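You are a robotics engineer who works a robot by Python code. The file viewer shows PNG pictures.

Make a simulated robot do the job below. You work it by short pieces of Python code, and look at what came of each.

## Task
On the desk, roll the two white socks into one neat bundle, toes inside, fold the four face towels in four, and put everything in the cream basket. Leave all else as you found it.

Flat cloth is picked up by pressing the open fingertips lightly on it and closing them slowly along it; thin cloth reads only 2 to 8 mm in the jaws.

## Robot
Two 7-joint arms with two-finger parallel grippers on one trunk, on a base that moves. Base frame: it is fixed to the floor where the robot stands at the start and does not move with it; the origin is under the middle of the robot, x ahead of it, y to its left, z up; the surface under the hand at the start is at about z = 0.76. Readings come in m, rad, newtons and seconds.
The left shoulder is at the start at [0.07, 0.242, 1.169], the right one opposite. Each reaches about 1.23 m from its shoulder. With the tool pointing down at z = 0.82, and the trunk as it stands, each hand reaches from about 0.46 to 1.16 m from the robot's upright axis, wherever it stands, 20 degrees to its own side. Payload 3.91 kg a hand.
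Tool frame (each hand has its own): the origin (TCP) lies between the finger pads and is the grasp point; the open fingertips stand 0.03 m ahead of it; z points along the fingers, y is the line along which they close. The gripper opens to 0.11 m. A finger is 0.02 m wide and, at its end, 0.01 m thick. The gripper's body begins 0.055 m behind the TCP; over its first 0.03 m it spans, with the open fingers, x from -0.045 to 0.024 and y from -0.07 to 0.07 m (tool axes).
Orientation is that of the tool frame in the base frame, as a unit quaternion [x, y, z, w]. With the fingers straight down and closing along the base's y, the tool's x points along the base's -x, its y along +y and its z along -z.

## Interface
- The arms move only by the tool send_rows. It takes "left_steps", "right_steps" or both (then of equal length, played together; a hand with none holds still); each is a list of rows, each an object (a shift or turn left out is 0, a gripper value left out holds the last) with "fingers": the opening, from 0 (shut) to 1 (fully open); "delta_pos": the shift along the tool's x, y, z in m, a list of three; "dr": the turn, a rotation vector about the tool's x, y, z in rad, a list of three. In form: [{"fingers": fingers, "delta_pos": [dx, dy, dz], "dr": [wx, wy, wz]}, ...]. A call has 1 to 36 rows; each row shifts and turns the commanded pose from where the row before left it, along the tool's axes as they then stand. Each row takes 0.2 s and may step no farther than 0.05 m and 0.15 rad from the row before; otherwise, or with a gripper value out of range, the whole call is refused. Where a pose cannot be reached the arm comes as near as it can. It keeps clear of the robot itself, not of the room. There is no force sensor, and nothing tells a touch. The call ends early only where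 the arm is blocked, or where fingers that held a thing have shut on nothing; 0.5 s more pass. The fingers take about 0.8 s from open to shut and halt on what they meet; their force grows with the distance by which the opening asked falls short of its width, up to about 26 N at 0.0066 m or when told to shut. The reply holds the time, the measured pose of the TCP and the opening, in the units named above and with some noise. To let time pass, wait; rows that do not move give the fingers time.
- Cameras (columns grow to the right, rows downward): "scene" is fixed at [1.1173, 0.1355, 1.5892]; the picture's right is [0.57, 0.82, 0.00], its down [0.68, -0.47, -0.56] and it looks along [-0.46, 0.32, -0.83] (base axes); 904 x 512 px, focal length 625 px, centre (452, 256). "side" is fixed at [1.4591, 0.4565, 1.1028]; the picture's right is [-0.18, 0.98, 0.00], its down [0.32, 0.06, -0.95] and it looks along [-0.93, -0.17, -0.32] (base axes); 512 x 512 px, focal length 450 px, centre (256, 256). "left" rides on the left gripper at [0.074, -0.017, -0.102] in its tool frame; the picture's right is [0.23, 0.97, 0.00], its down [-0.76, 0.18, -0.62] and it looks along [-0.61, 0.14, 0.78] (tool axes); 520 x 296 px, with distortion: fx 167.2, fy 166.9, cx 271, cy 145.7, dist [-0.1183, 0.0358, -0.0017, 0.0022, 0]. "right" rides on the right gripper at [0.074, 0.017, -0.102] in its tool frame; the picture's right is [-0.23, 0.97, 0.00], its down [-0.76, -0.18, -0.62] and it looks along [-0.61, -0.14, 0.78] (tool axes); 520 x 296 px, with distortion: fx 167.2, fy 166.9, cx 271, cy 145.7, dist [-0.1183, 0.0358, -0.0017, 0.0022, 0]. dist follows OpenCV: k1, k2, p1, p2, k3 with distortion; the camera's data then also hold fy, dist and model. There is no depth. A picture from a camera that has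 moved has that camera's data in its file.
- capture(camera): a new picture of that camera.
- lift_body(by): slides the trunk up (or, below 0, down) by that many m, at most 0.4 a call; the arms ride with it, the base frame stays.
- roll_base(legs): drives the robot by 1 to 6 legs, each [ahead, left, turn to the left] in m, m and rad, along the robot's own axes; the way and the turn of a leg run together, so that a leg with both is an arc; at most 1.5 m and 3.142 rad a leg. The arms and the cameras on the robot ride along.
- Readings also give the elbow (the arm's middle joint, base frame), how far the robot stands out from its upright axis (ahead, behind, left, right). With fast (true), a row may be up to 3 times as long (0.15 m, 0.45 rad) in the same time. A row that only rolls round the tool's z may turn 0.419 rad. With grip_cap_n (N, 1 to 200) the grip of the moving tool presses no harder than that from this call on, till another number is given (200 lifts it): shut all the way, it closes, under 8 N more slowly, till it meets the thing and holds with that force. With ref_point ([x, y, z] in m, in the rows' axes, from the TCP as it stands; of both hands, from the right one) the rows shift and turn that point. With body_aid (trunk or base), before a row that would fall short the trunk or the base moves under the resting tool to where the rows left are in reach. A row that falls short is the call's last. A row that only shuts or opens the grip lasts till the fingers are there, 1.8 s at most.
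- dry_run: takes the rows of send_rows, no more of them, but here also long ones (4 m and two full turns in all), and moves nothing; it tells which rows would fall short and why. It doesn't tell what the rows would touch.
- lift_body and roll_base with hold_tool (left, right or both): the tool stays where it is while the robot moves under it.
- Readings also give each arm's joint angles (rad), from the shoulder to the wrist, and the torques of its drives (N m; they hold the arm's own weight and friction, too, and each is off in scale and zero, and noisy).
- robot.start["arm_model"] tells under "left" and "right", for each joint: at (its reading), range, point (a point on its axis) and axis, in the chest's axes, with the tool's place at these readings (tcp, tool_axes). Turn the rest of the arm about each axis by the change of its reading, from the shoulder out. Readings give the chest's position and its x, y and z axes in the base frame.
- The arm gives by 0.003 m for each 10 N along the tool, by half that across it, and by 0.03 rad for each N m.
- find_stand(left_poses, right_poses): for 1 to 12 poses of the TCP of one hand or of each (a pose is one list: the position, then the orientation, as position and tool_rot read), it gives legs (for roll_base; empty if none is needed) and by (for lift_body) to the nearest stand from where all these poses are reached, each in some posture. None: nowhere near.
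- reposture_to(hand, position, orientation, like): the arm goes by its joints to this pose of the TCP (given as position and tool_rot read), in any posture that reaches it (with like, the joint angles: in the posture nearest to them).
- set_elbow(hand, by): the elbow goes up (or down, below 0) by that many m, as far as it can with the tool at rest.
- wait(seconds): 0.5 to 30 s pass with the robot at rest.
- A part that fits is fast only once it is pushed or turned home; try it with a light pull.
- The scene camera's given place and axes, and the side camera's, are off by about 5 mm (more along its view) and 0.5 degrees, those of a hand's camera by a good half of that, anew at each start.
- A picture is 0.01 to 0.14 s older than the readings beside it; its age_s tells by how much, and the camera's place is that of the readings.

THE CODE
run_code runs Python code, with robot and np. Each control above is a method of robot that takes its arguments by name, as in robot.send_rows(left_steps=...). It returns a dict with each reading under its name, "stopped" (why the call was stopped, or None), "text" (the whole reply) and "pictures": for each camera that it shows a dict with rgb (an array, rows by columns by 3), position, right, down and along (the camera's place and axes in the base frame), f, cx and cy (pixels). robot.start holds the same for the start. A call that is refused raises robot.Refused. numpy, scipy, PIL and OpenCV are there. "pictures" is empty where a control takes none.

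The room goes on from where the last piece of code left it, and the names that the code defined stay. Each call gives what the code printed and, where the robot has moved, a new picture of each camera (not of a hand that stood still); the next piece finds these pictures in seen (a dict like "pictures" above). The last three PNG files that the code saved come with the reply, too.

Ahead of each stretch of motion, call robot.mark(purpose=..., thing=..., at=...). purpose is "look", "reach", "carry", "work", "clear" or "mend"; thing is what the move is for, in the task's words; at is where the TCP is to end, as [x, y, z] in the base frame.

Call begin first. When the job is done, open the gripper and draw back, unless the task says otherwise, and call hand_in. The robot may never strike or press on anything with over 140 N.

Request:
begin()

```text
The code runs in /workdir/runs/start0.
time: 0.0
left_position: [0.4814, 0.5066, 0.936]
left_tool_rot: [-0.001, 1.0, 0.0, -0.001]
left_grip_width: 0.11
left_joint angles: [-0.429, 1.351, 0.457, 2.328, 1.431, -1.719, 0.654]
left_joint torques: [12.24, 33.88, 16.19, 0.35, -0.09, 0.06, 0.35]
left_elbow: [0.058, 0.774, 1.063]
right_position: [0.8562, 0.0244, 0.912]
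right_tool_rot: [0.001, 1.0, -0.001, -0.001]
right_grip_width: 0.11
right_joint angles: [1.325, 0.353, -1.319, 1.466, 1.318, -1.7, 1.066]
right_joint torques: [52.2, 3.31, 12.23, 3.73, 0.54, -0.03, -0.1]
right_elbow: [0.576, -0.396, 1.052]
trunk travel left (down, up): [-0.614, 0.326]
robot x, y, heading: [-0.0032, 0.001, -0.001]
stands out: [0.92, 0.27, 0.87, 0.48]
chest position: [0.0094, 0.0043, 1.1686]
chest axes: [[1.0, -0.0003, -0.008], [0.0003, 1.0, -0.0037], [0.008, 0.0037, 1.0]]
at 0 s; pictures: scene, right, left, side
```

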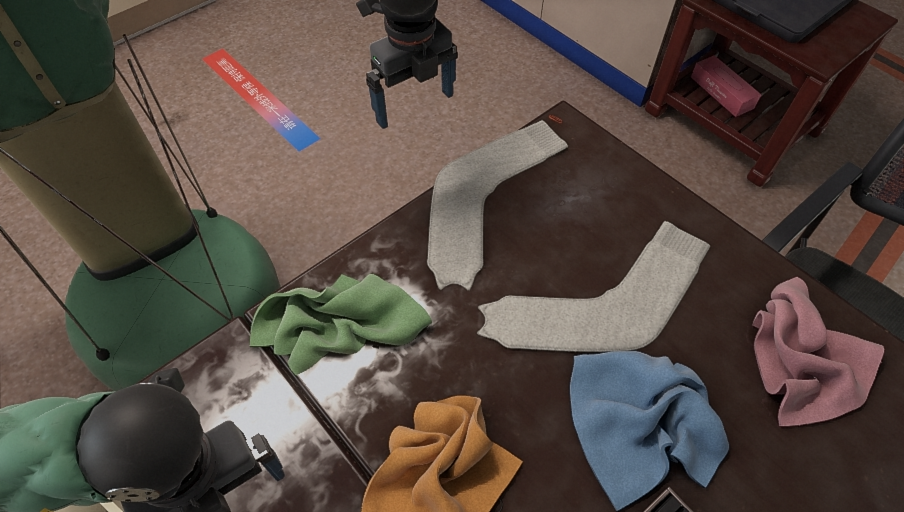

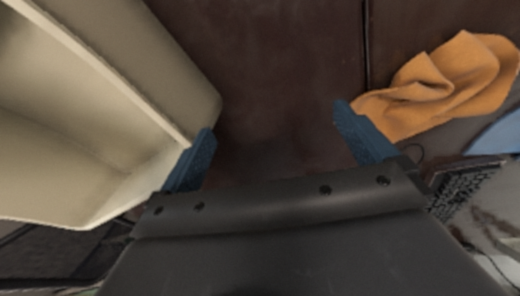

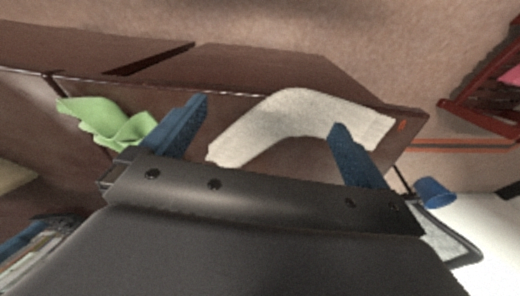

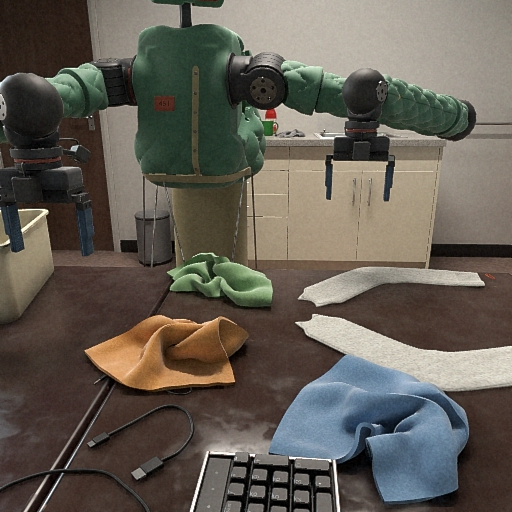

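```python
import numpy as np, cv2, json
from PIL import Image
s=robot.start
print(s.keys())
for k,v in s['pictures'].items():
    print(k,{a:(b if a!='rgb' else b.shape) for a,b in v.items()})
print(json.dumps(s['arm_model'],default=str)[:3000])
print([m for m in dir(robot) if not m.startswith('_')])
for k in ['scene','side']:
    im=s['pictures'][k]['rgb']
    Image.fromarray(cv2.resize(im,None,fx=2,fy=2,interpolation=cv2.INTER_CUBIC)).save(f'{k}_0.png')
```

```text
dict_keys(['stopped', 'text', 'time', 'left_position', 'left_tool_rot', 'left_grip_width', 'left_joint angles', 'left_joint torques', 'left_elbow', 'right_position', 'right_tool_rot', 'right_grip_width', 'right_joint angles', 'right_joint torques', 'right_elbow', 'trunk travel left (down, up)', 'robot x, y, heading', 'stands out', 'chest position', 'chest axes', 'pictures', 'arm_model'])
scene {'position': array([1.1173, 0.1355, 1.5892]), 'right': array([0.5654, 0.8248, 0.    ]), 'down': array([ 0.6841, -0.469 , -0.5586]), 'along': array([-0.4607,  0.3158, -0.8294]), 'f': 625.0, 'cx': 452.0, 'cy': 256.0, 'age_s': 0.024, 'rgb': (512, 904, 3)}
right {'position': array([0.7834, 0.0407, 1.0142]), 'right': array([ 0.2285,  0.9735, -0.0031]), 'down': array([ 0.7635, -0.1772,  0.621 ]), 'along': array([ 0.604 , -0.1442, -0.7838]), 'f': 167.2, 'cx': 271.0, 'cy': 145.7, 'fy': 166.9, 'dist': array([-0.1183,  0.0358, -0.0017,  0.0022,  0.    ]), 'model': 'radial', 'age_s': 0.042, 'rgb': (296, 520, 3)}
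left {'position': array([0.4085, 0.4889, 1.0385]), 'right': array([-2.287e-01,  9.735e-01,  6.000e-04]), 'down': array([0.7642, 0.1792, 0.6195]), 'along': array([ 0.603 ,  0.1421, -0.785 ]), 'f': 167.2, 'cx': 271.0, 'cy': 145.7, 'fy': 166.9, 'dist': array([-0.1183,  0.0358, -0.0017,  0.0022,  0.    ]), 'model': 'radial', 'age_s': 0.048, 'rgb': (296, 520, 3)}
side {'position': array([1.4591, 0.4565, 1.1028]), 'right': array([-0.1774,  0.9841,  0.    ]), 'down': array([ 0.3164,  0.057 , -0.9469]), 'along': array([-0.9319, -0.168 , -0.3215]), 'f': 449.9, 'cx': 256.0, 'cy': 256.0, 'age_s': 0.039, 'rgb': (512, 512, 3)}
{"left": {"at": [-0.4297, 1.35071, 0.45745, 2.32897, 1.43065, -1.7188, 0.65415], "range": [[-1.15192, 2.96706], [-0.40143, 2.56563], [-2.56563, 2.56563], [0.03491, 2.51327], [-2.86234, 2.86234], [-2.00713, 2.00713], [-3.00197, 3.00197]], "point": [[0.0606, 0.1516, 0.0018], [0.0606, 0.2382, 0.0021], [0.0461, 0.3966, -0.0296], [0.0492, 0.7699, -0.1027], [0.1974, 0.7026, -0.0828], [0.4636, 0.4984, -0.0306], [0.4643, 0.4989, -0.0856]], "axis": [[0.0, -1.0, -0.0037], [0.9124, 0.0015, -0.4093], [0.0894, -0.9766, 0.1957], [0.0446, -0.1923, -0.9803], [-0.784, 0.6015, -0.1537], [-0.6069, -0.7947, -0.0143], [-0.0136, -0.0075, 0.9999]], "slides": [false, false, false, false, false, false, false], "tcp": [0.4662, 0.4999, -0.2206], "tool_axes": [[-0.9999, -0.0019, -0.0137], [-0.002, 1.0, 0.0075], [0.0136, 0.0075, -0.9999]]}, "right": {"at": [1.32488, 0.35325, -1.32017, 1.46573, 1.3172, -1.7003, 1.06657], "range": [[-1.15192, 2.96706], [-0.40143, 2.56563], [-2.56563, 2.56563], [0.03491, 2.51327], [-2.86234, 2.86234], [-2.00713, 2.00713], [-3.00197, 3.00197]], "point": [[0.0606, -0.1602, 0.0006], [0.0606, -0.2468, 0.0003], [0.2086, -0.3028, -0.0358], [0.568, -0.3997, -0.1138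], [0.6765, -0.2775, -0.1001], [0.8386, 0.0169, -0.0522], [0.8395, 0.0172, -0.1072]], "axis": [[0.0, -1.0, -0.0037], [-0.2356, 0.0036, -0.9718], [0.9118, -0.3451, -0.2224], [0.1449, -0.2362, 0.9608], [0.4777, 0.8671, 0.1412], [0.8751, -0.4837, 0.0102], [0.0148, 0.0057, -0.9999]], "slides": [false, false, false, false, false, false, false], "tcp": [0.8415, 0.018, -0.2421], "tool_axes": [[-0.9999, 0.0008, -0.0148], [0.0007, 1.0, 0.0057], [0.0148, 0.0057, -0.9999]]}}
['Refused', 'start']
at 0 s; pictures: scene_0.png, side_0.png
```

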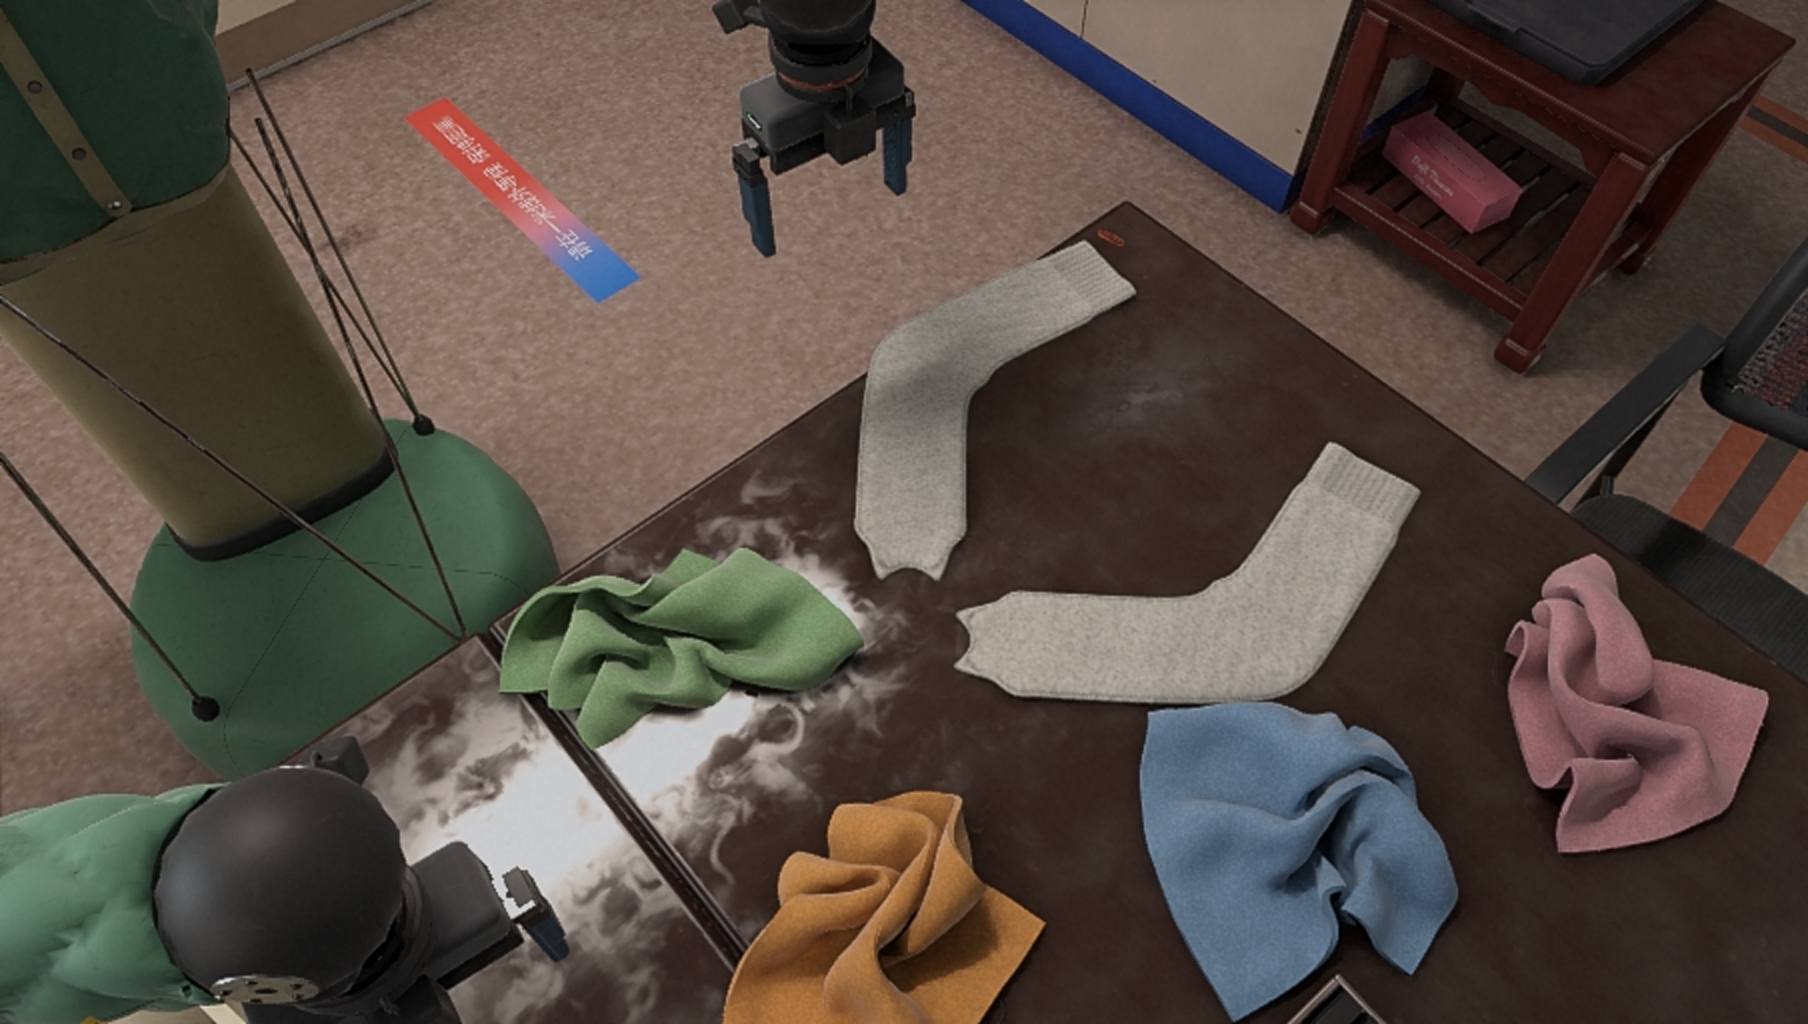

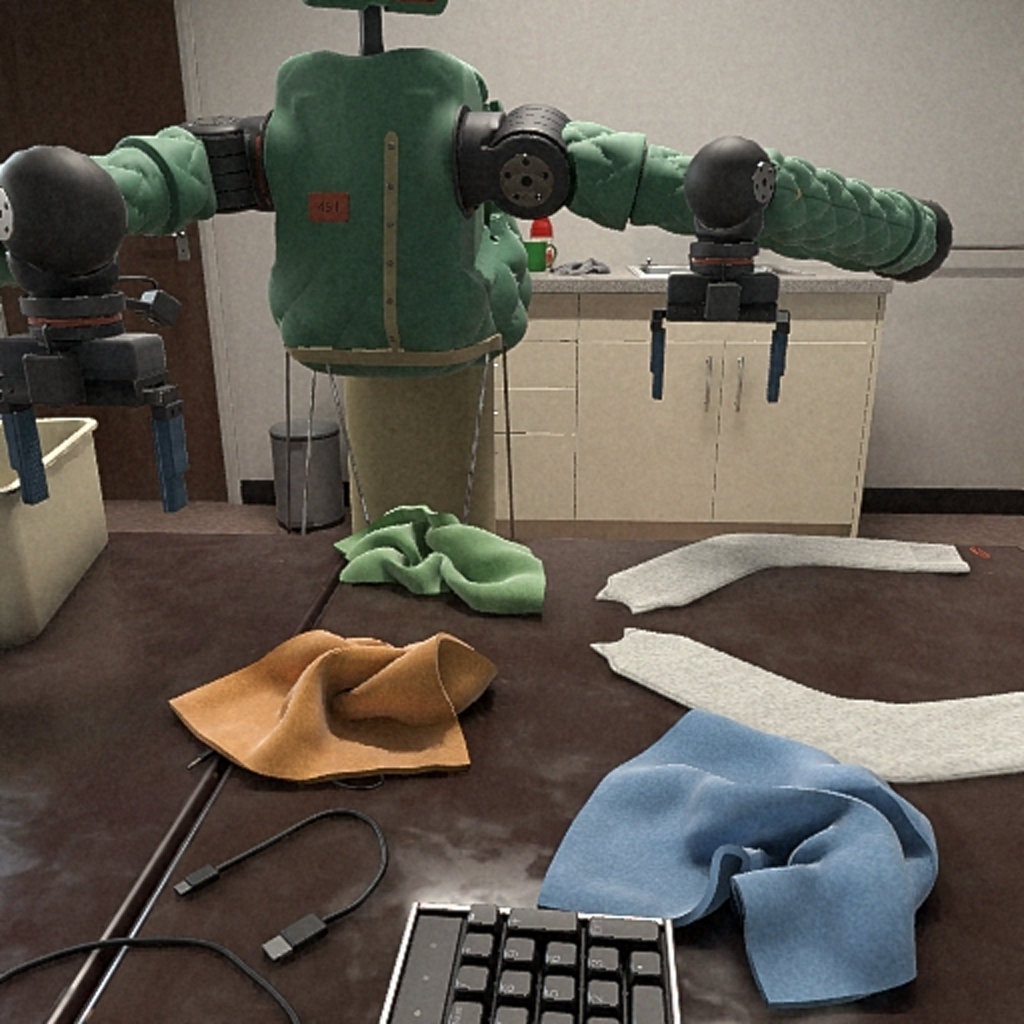

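```python
from scipy.spatial.transform import Rotation as Rot
def proj(c,P):
    P=np.asarray(P,float); d=P-c['position']
    x=d@c['right']; y=d@c['down']; z=d@c['along']
    z=np.where(z>1e-3,z,np.nan)
    x=x/z;y=y/z
    if 'dist' in c:
        k1,k2,p1,p2,k3=c['dist']; r2=x*x+y*y
        rad=1+k1*r2+k2*r2*r2+k3*r2**3
        xd=x*rad+2*p1*x*y+p2*(r2+2*x*x); yd=y*rad+p1*(r2+2*y*y)+2*p2*x*y
        return np.stack([c['cx']+c['f']*xd,c['cy']+c['fy']*yd],-1)
    return np.stack([c['cx']+c['f']*x,c['cy']+c['f']*y],-1)
def ray(c,u,v):
    if 'dist' in c:
        K=np.array([[c['f'],0,c['cx']],[0,c['fy'],c['cy']],[0,0,1]])
        p=cv2.undistortPointsIter(np.array([[[u,v]]],float),K,np.array(c['dist']),None,None,(3,100,1e-9))[0,0]
        x,y=p
    else:
        x=(u-c['cx'])/c['f'];y=(v-c['cy'])/c['f']
    d=x*c['right']+y*c['down']+c['along']
    return d/np.linalg.norm(d)
def onz(c,u,v,z=0.76):
    d=ray(c,u,v); t=(z-c['position'][2])/d[2]
    return c['position']+t*d
def tri(*obs):
    A=np.zeros((3,3));b=np.zeros(3)
    for c,u,v in obs:
        d=ray(c,u,v);M=np.eye(3)-np.outer(d,d);A+=M;b+=M@c['position']
    P=np.linalg.solve(A,b)
    res=[np.linalg.norm(np.cross(P-c['position'],ray(c,u,v))) for c,u,v in obs]
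    return P,np.round(res,4)
def topview(c,x0=0.35,x1=1.35,y0=-0.35,y1=1.05,z=0.76,res=0.001,grid=0.1,name=None):
    # picture: up = +x, left = +y
    xs=np.arange(x1,x0,-res); ys=np.arange(y1,y0,-res)
    X,Y=np.meshgrid(xs,ys,indexing='ij')
    P=np.stack([X,Y,np.full_like(X,z)],-1)
    uv=proj(c,P); uv=np.nan_to_num(uv,nan=-10).astype(np.float32)
    im=cv2.remap(np.ascontiguousarray(c['rgb']),uv[...,0],uv[...,1],cv2.INTER_CUBIC)
    if grid:
        ov=im.copy()
        for x in np.arange(np.ceil(x0/grid)*grid,x1,grid):
            r=int(round((x1-x)/res)); cv2.line(ov,(0,r),(im.shape[1],r),(255,255,0),1)
        for y in np.arange(np.ceil(y0/grid)*grid,y1,grid):
            cc=int(round((y1-y)/res)); cv2.line(ov,(cc,0),(cc,im.shape[0]),(255,255,0),1)
        im=cv2.addWeighted(im,0.75,ov,0.25,0)
        for x in np.arange(np.ceil(x0/grid)*grid,x1,grid):
            r=int(round((x1-x)/res)); cv2.putText(im,f'x{x:.2f}',(2,r-2),0,0.45,(255,255,0),1,cv2.LINE_AA)
        for y in np.arange(np.ceil(y0/grid)*grid,y1,grid):
            cc=int(round((y1-y)/res)); cv2.putText(im,f'y{y:.2f}',(cc+2,14),0,0.45,(255,255,0),1,cv2.LINE_AA)
    if name: Image.fromarray(im).save(name)
    return im
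P0=s['pictures']
topview(P0['scene'],name='t_scene.png');topview(P0['side'],name='t_side.png');topview(P0['right'],x0=0.35,x1=1.35,y0=-0.7,y1=0.7,name='t_right.png')
```

```text
at 0 s; pictures: t_scene.png, t_side.png, t_right.png
```

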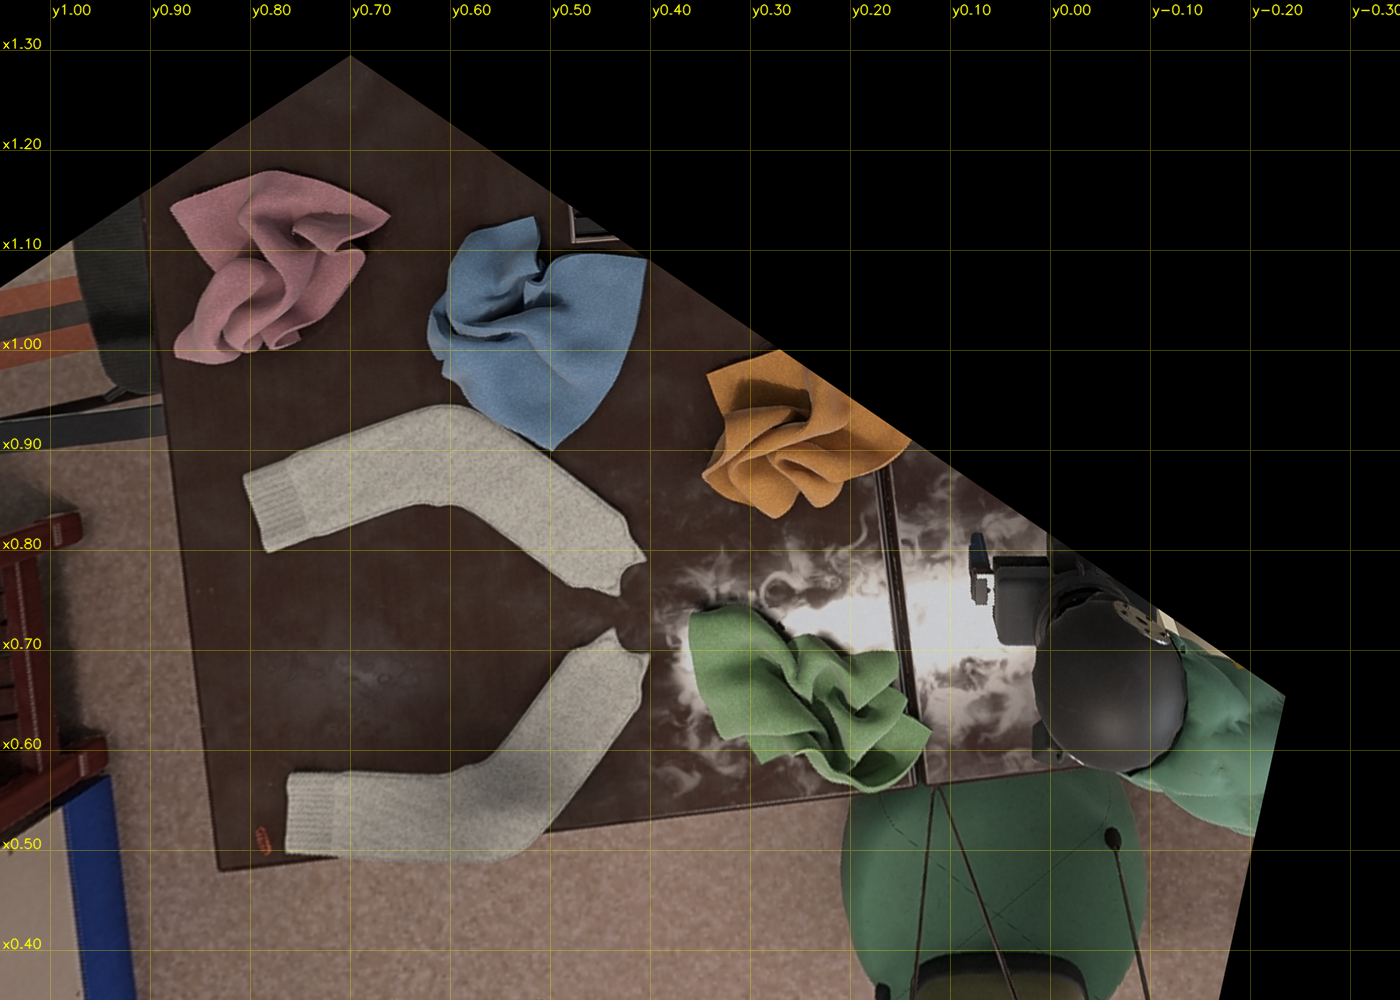

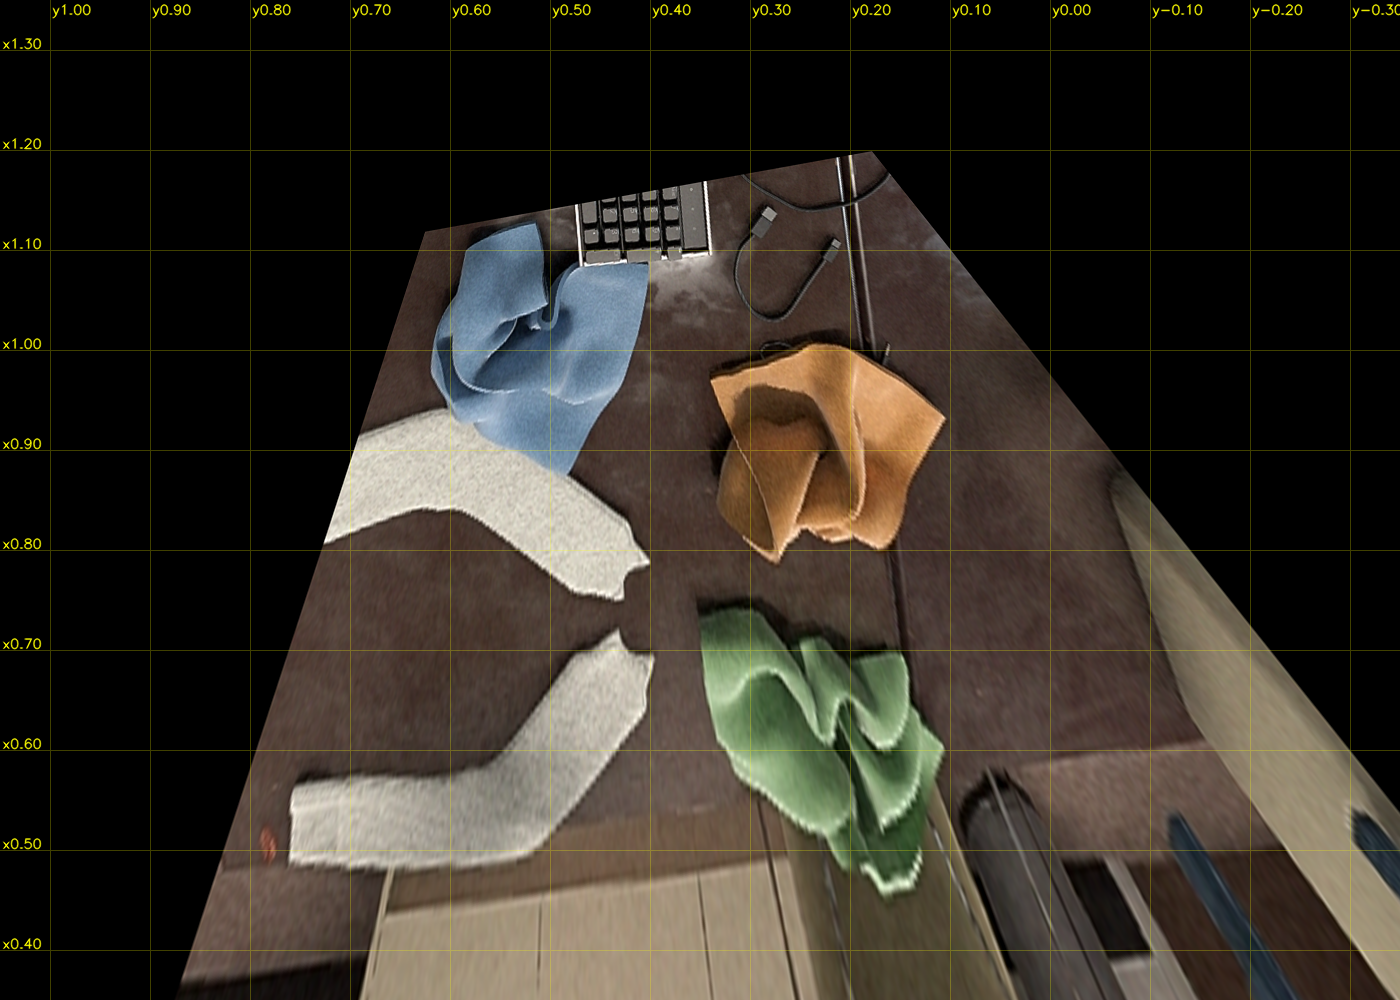

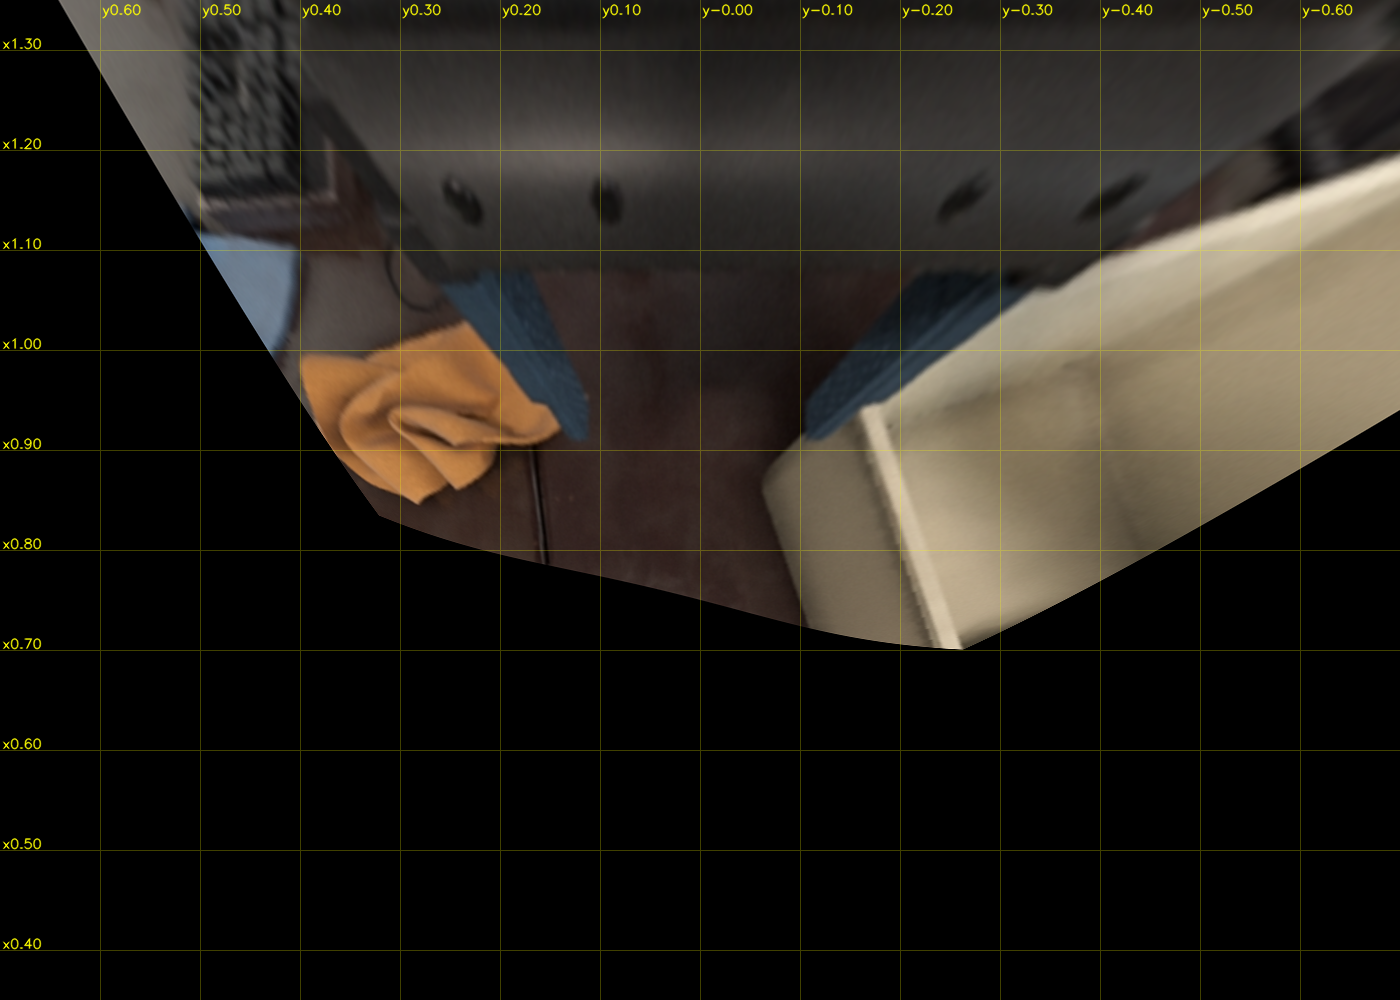

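```python
import time,datetime
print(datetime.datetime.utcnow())
def cap(cam,n=4):
    ims=[]
    for i in range(n):
        r=robot.capture(camera=cam); c=r['pictures'][cam]; ims.append(c['rgb'].astype(float))
    c=dict(c); c['rgb']=np.clip(np.mean(ims,0),0,255).astype(np.uint8); return c
def crop(c,u0,v0,u1,v1,k=4,name=None,gamma=1.0,ticks=20):
    im=c['rgb'][v0:v1,u0:u1]
    im=cv2.resize(im,None,fx=k,fy=k,interpolation=cv2.INTER_CUBIC)
    if gamma!=1: im=(255*(im/255.)**gamma).astype(np.uint8)
    im=np.ascontiguousarray(im)
    if ticks:
        for u in range((u0//ticks+1)*ticks,u1,ticks):
            x=int((u-u0+0.5)*k); cv2.line(im,(x,0),(x,8),(255,255,0),1); cv2.putText(im,str(u),(x-12,20),0,0.4,(255,255,0),1,cv2.LINE_AA)
        for v in range((v0//ticks+1)*ticks,v1,ticks):
            y=int((v-v0+0.5)*k); cv2.line(im,(0,y),(8,y),(255,255,0),1); cv2.putText(im,str(v),(10,y+4),0,0.4,(255,255,0),1,cv2.LINE_AA)
    if name: Image.fromarray(im).save(name)
    return im
C={k:cap(k) for k in ['scene','side','left','right']}
C0=dict(C)
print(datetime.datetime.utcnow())
crop(C['side'],60,240,320,500,5,'a.png',0.7)
crop(C['scene'],400,100,730,370,4,'b.png')
crop(C['right'],0,0,520,296,3,'c.png',0.7)
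```

```text
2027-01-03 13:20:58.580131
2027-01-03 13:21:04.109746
at 0 s; pictures: a.png, b.png, c.png
```

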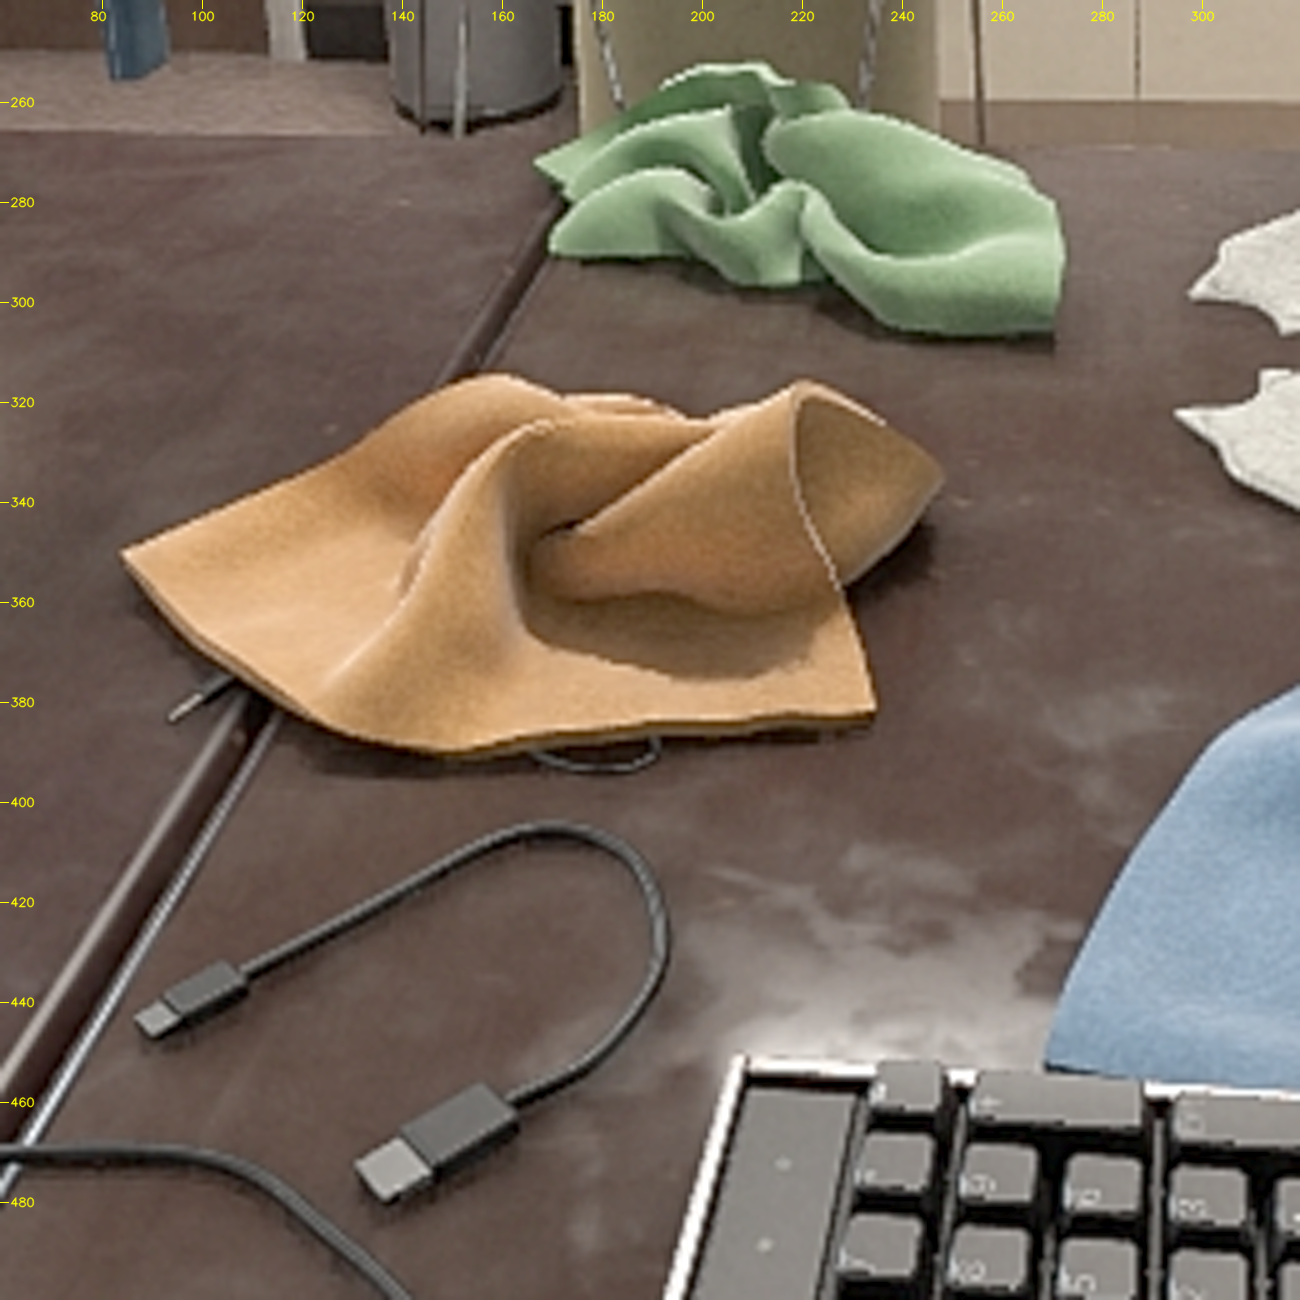

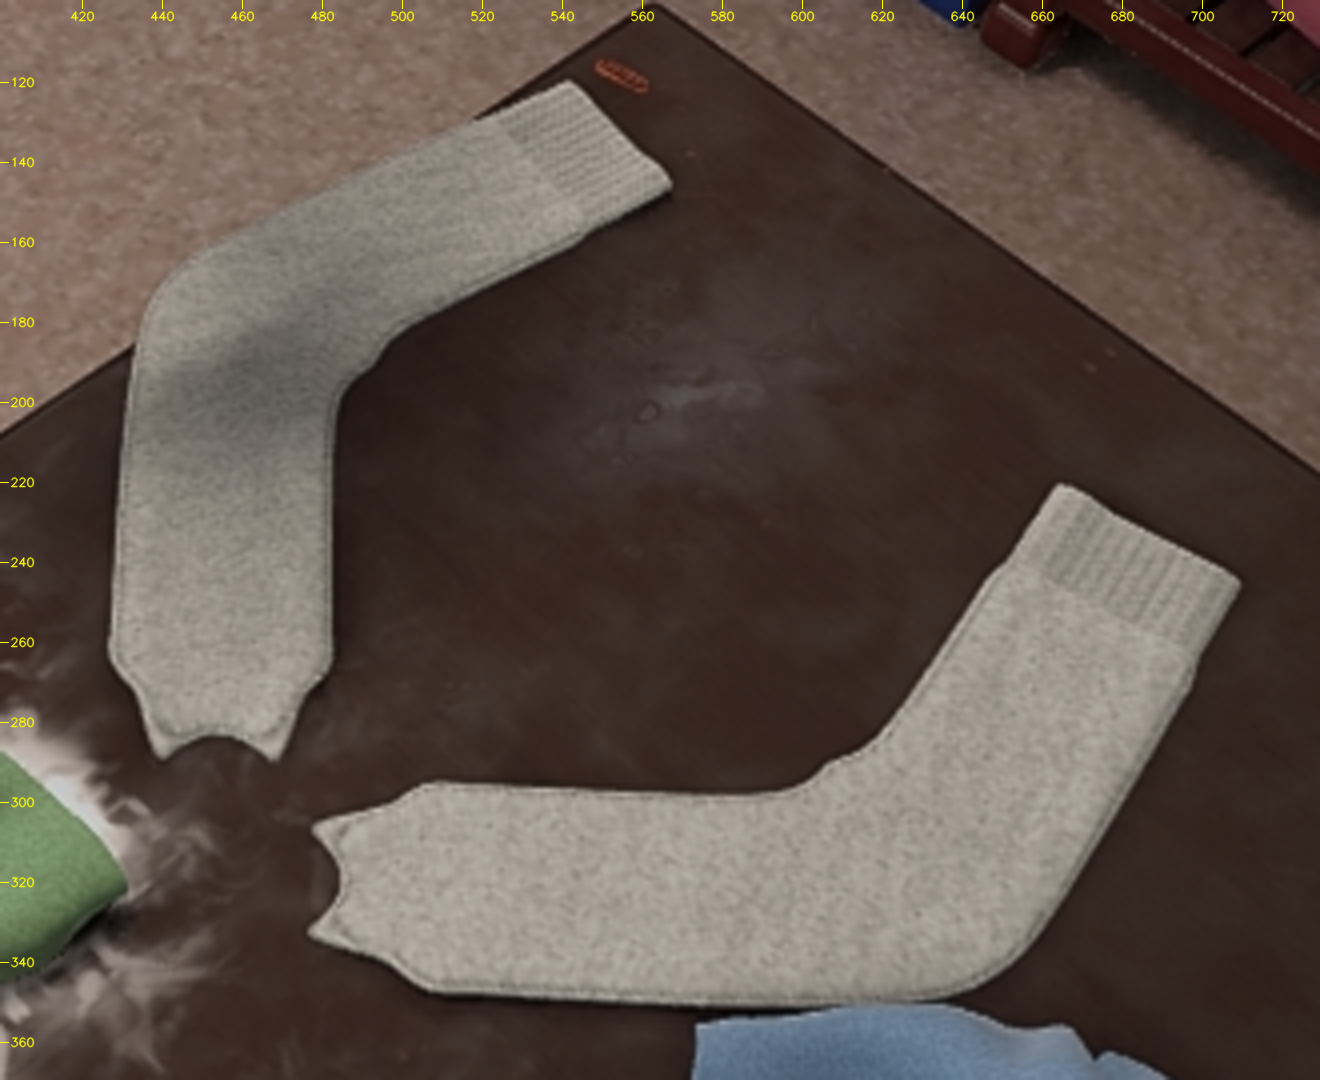

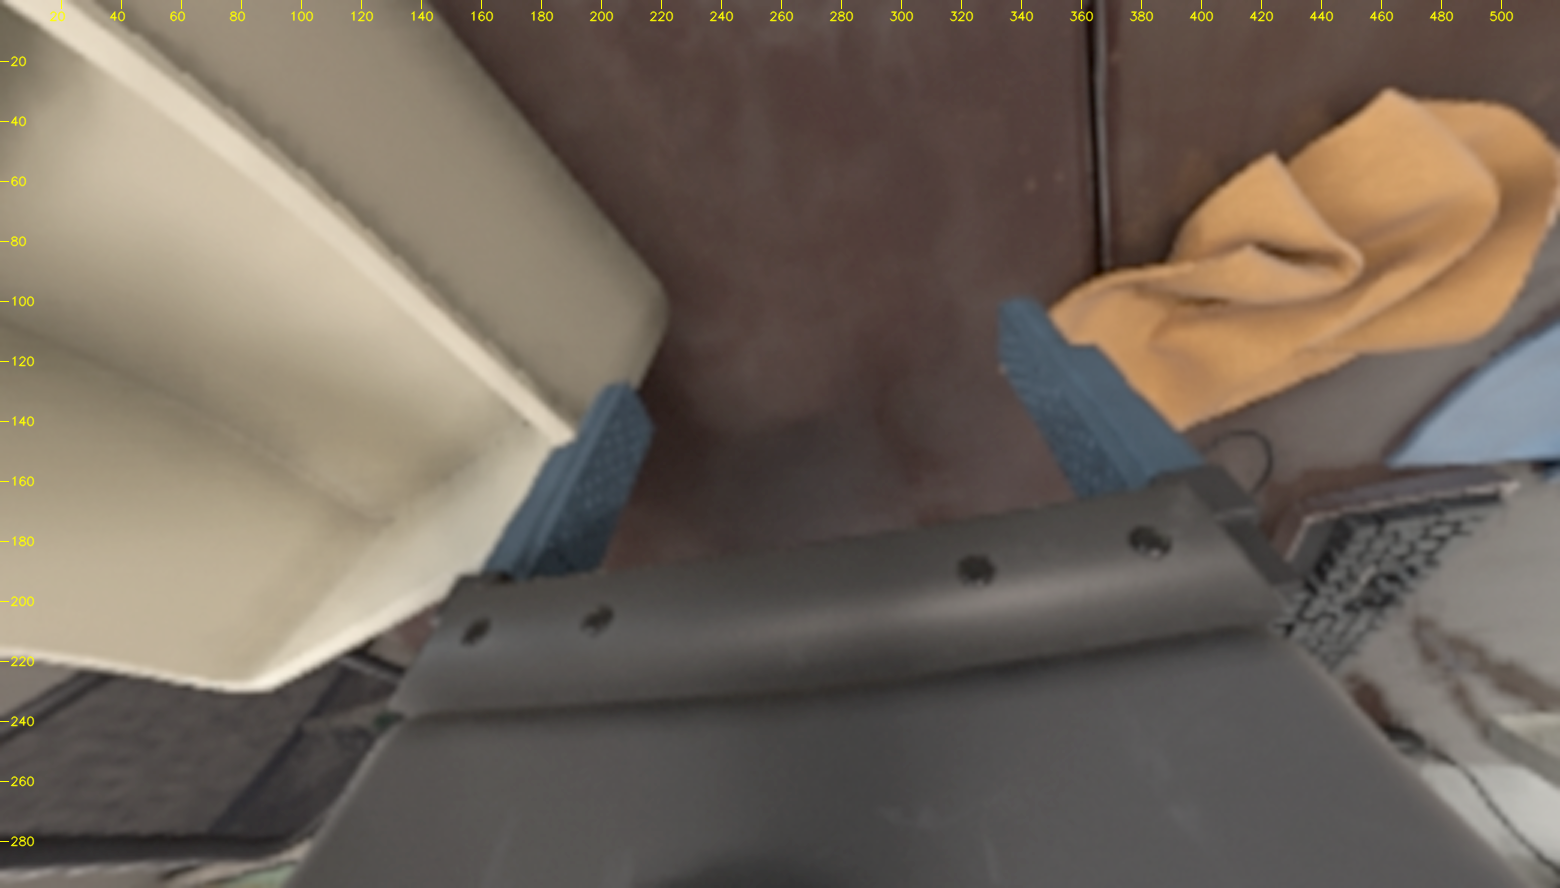

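```python
ST=dict(s)
def upd(r):
    for k,v in r.items():
        if k not in('pictures','text','stopped'): ST[k]=v
    return r
def pose(h): return np.array(ST[h+'_position'],float),Rot.from_quat(ST[h+'_tool_rot']).as_matrix()
def finger_pts(p,R,w):
    out=[]
    for sg in(-1,1):
        out.append([p+R@np.array([x,sg*(w/2+t),0.03]) for x,t in((-.01,0),(.01,0),(.01,.01),(-.01,.01))])
    return np.array(out)
def ovl(c,pts_list,u0,v0,u1,v1,k=8,gamma=0.7):
    im=crop(c,u0,v0,u1,v1,k,gamma=gamma,ticks=10)
    for pts in pts_list:
        uv=proj(c,pts); q=((uv-[u0,v0]+0.5)*k).astype(np.int32)
        cv2.polylines(im,[q],True,(255,0,0),1,cv2.LINE_AA)
    return im
fl=finger_pts(*pose('left'),0.11); fr=finger_pts(*pose('right'),0.11)
a=ovl(C['scene'],fl,360,60,470,140); b=ovl(C['scene'],fr,210,420,320,500)
c_=ovl(C['side'],fl,305,140,415,220); d=ovl(C['side'],fr,0,190,110,270)
Image.fromarray(np.vstack([np.hstack([a,b]),np.hstack([c_,d])])).save('a.png')
crop(C['left'],0,0,520,296,3,'b.png',0.8)
# arm model
AM=s['arm_model']
def chestT(st=None):
    st=st or ST
    return np.array(st['chest position']),np.array(st['chest axes']).T
def fk(h,q,ch=None,allp=False):
    m=AM[h]; R=np.eye(3); t=np.zeros(3); pts=[];axs=[]
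    for i in range(7):
        a=np.array(m['axis'][i]);a=a/np.linalg.norm(a);p=np.array(m['point'][i])
        pts.append(R@p+t);axs.append(R@a)
        Ri=Rot.from_rotvec(a*(q[i]-m['at'][i])).as_matrix()
        t=R@(p-Ri@p)+t; R=R@Ri
    cp,cR=ch or chestT()
    P=cp+cR@(R@np.array(m['tcp'])+t); Rt=cR@R@np.array(m['tool_axes']).T
    if allp: return P,Rt,np.array([cp+cR@x for x in pts]),np.array([cR@x for x in axs])
    return P,Rt
for h in('left','right'):
    P,Rt,pts,axs=fk(h,ST[h+'_joint angles'],allp=True); print(P,pose(h)[0]);print(np.round(Rt,3));print(np.round(pts,3))
print('cabinet',onz(C['scene'],641,104,0),onz(C['scene'],483,0,0),'side table',onz(C['scene'],655,114,0),onz(C['scene'],760,185,0))
print('base front',onz(C['scene'],277,290,0.15),onz(C['scene'],200,345,0.15))
```

```text
[0.47426325 0.50357154 0.9425144 ] [0.4814 0.5066 0.936 ]
[[-1.    -0.002  0.005]
 [-0.002  1.     0.004]
 [-0.005  0.004 -1.   ]]
[[0.07  0.156 1.169]
 [0.07  0.242 1.169]
 [0.055 0.401 1.137]
 [0.058 0.774 1.063]
 [0.207 0.707 1.082]
 [0.473 0.503 1.133]
 [0.473 0.503 1.078]]
[0.84890171 0.02161192 0.92044133] [0.8562 0.0244 0.912 ]
[[-1.     0.     0.007]
 [ 0.     1.     0.004]
 [-0.007  0.004 -1.   ]]
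[[ 0.07  -0.156  1.169]
 [ 0.07  -0.243  1.169]
 [ 0.218 -0.299  1.132]
 [ 0.576 -0.396  1.052]
 [ 0.685 -0.274  1.064]
 [ 0.848  0.021  1.11 ]
 [ 0.848  0.021  1.055]]
cabinet [0.07219928 1.69200588 0.        ] [-0.76895963  1.58767534  0.        ] side table [1.38908919e-01 1.69702308e+00 2.22044605e-16] [ 5.78291577e-01  1.74461171e+00 -2.22044605e-16]
base front [0.1434293  0.23483332 0.15      ] [0.18112423 0.00321702 0.15      ]
at 0 s; pictures: a.png, b.png
```

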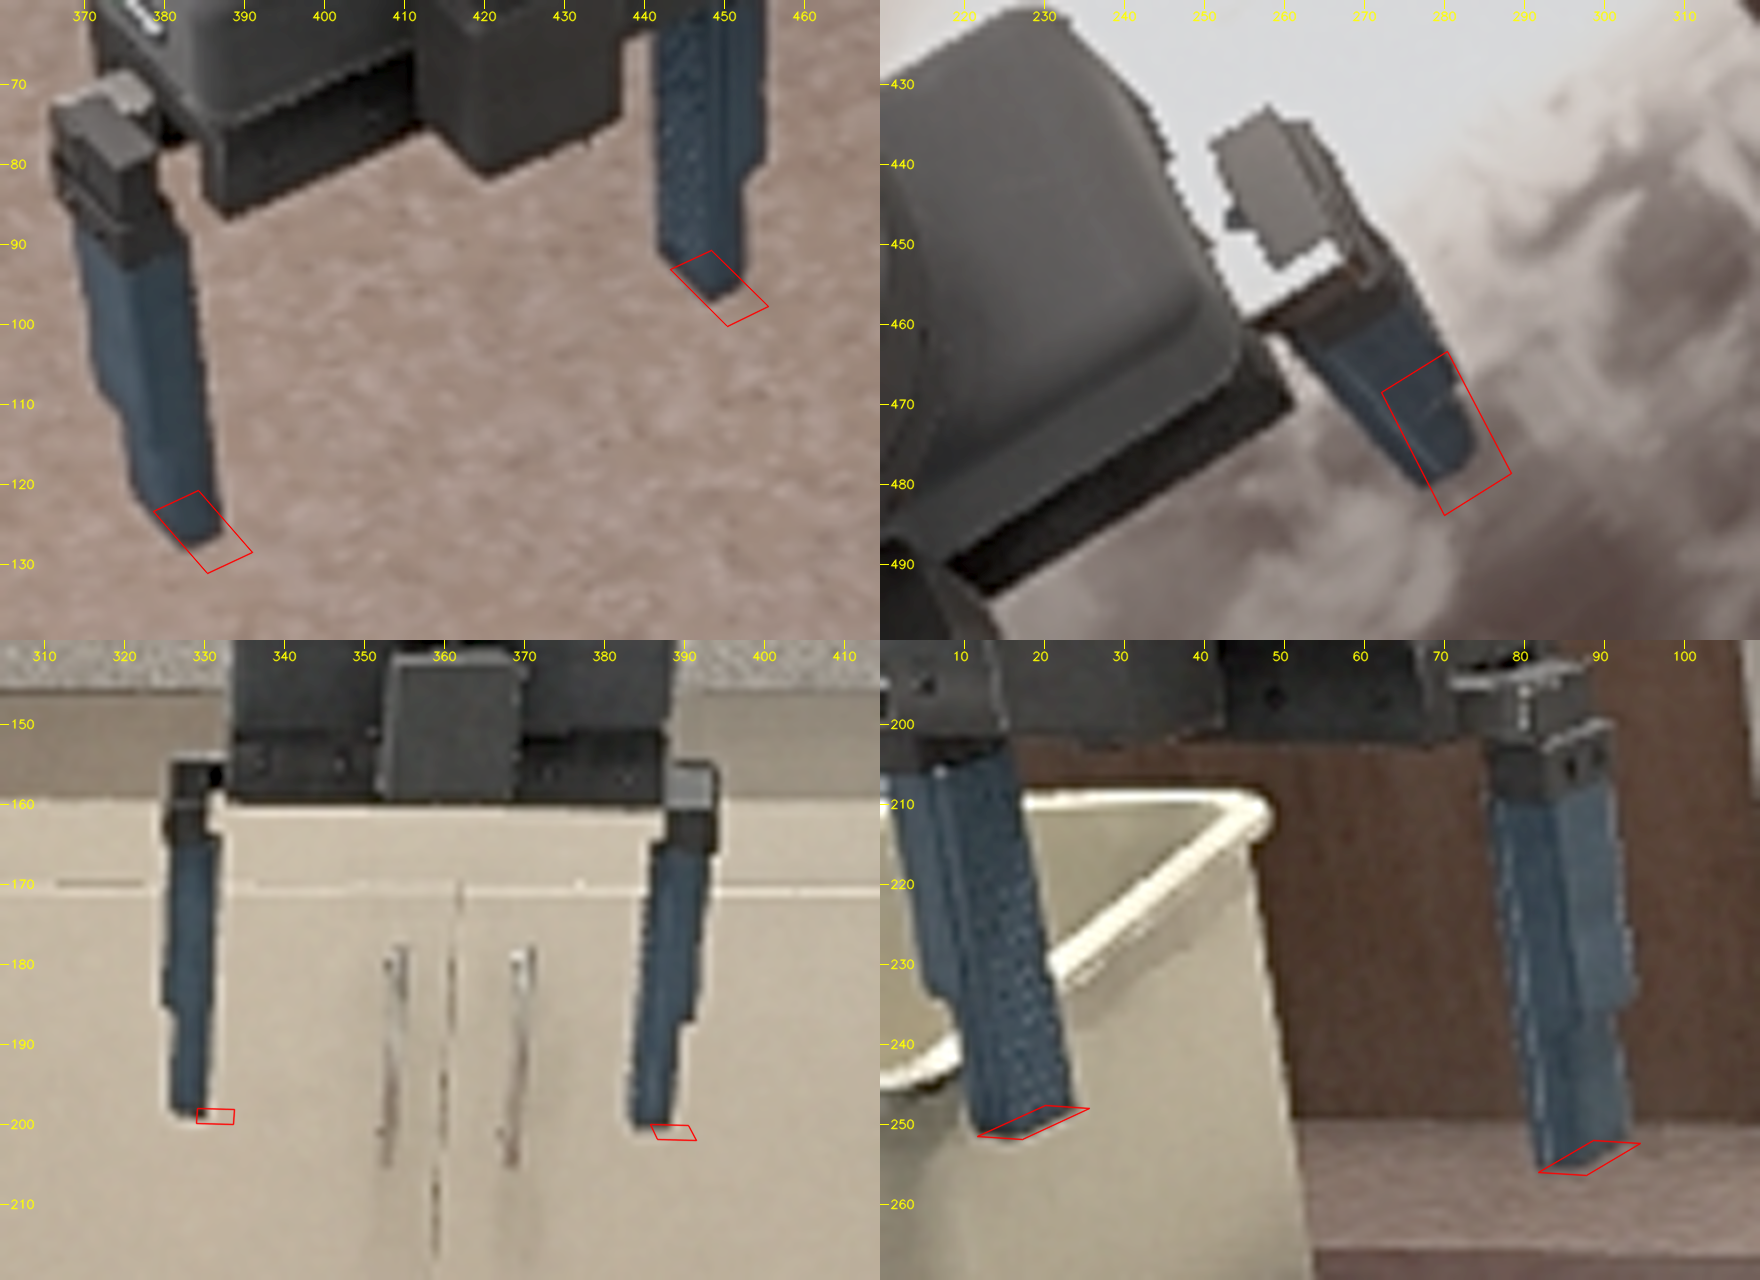

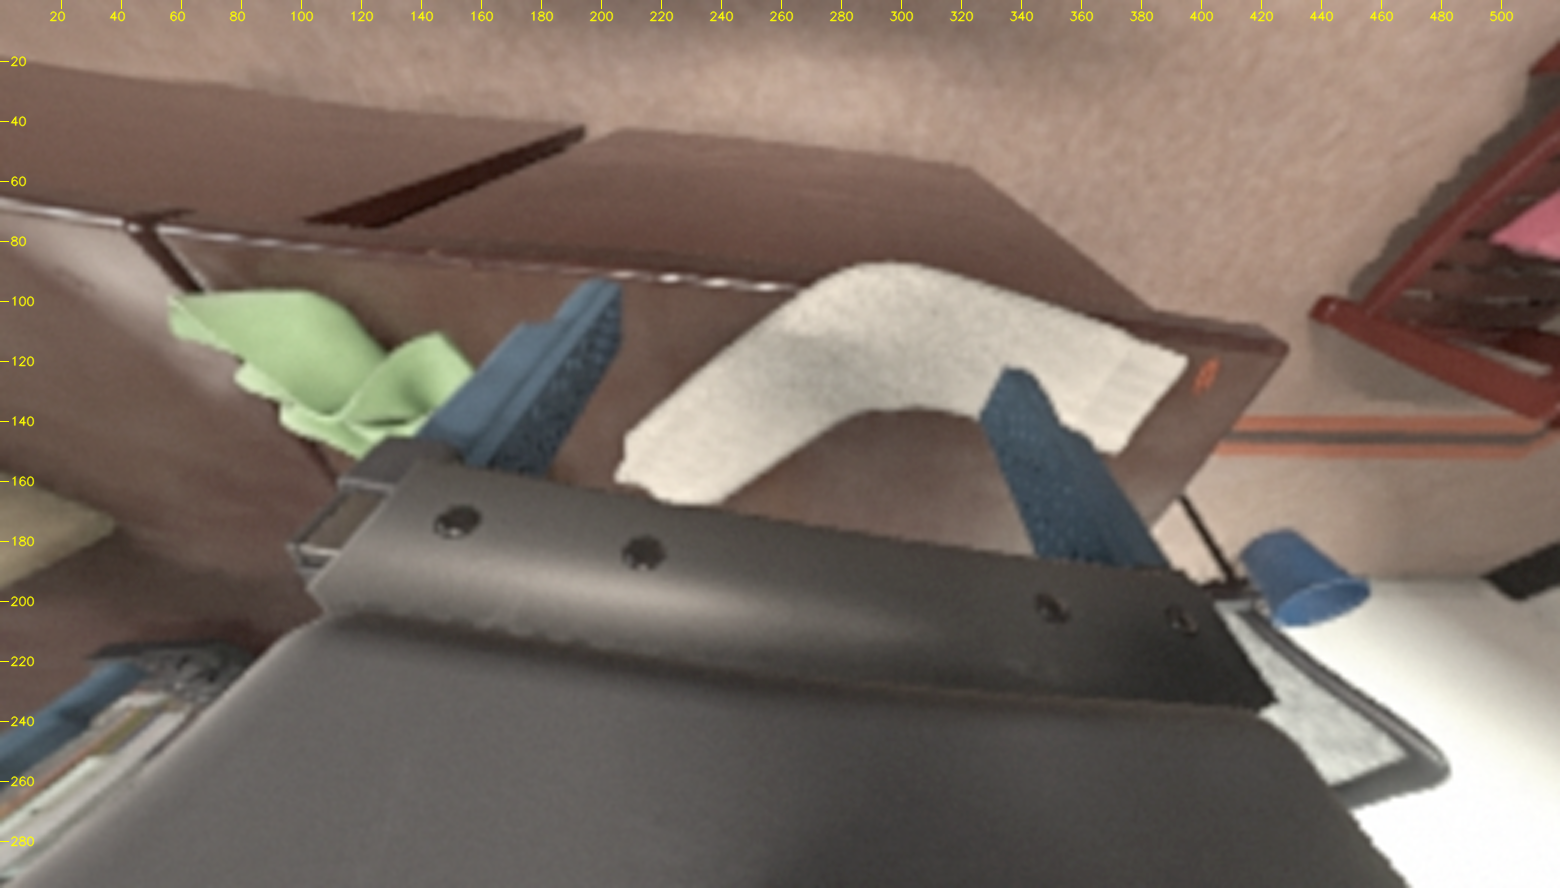

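```python
from scipy.optimize import least_squares
def corr(c,d):
    c=dict(c); R=Rot.from_rotvec(d[:3]).as_matrix()
    for k in('right','down','along'): c[k]=R@np.array(c[k])
    c['position']=np.array(c['position'])+d[3:6]; return c
pl,Rl=pose('left');pr,Rr=pose('right')
tipc=lambda p,R,sg,w=0.11:p+R@np.array([0,sg*(w/2+0.005),0.03])
KN=[('scene',tipc(pl,Rl,-1),(384.0,125.0)),('scene',tipc(pl,Rl,1),(447.7,93.8)),('scene',tipc(pr,Rr,1),(279,473.5)),
    ('side',tipc(pl,Rl,-1),(328,198.7)),('side',tipc(pl,Rl,1),(385.7,200.3)),('side',tipc(pr,Rr,-1),(17.3,249.7)),('side',tipc(pr,Rr,1),(87,254))]
a=crop(C['side'],280,255,512,345,7,ticks=10,gamma=0.8); b=crop(C['side'],280,340,512,512,7,ticks=10,gamma=0.8)
Image.fromarray(a).save('a.png');Image.fromarray(b).save('b.png')
crop(C['scene'],540,260,904,512,4,'c.png',0.8)
r=robot.dry_run(right_steps=[{'delta_pos':[0,0,-0.05]},{'dr':[0,0,1.0]}]); print(r)
```

```text
{'stopped': None, 'text': 'every row is in reach', 'every row is in reach': '', 'pictures': {}}
at 0 s; pictures: scene, side, a.png, b.png, c.png
```

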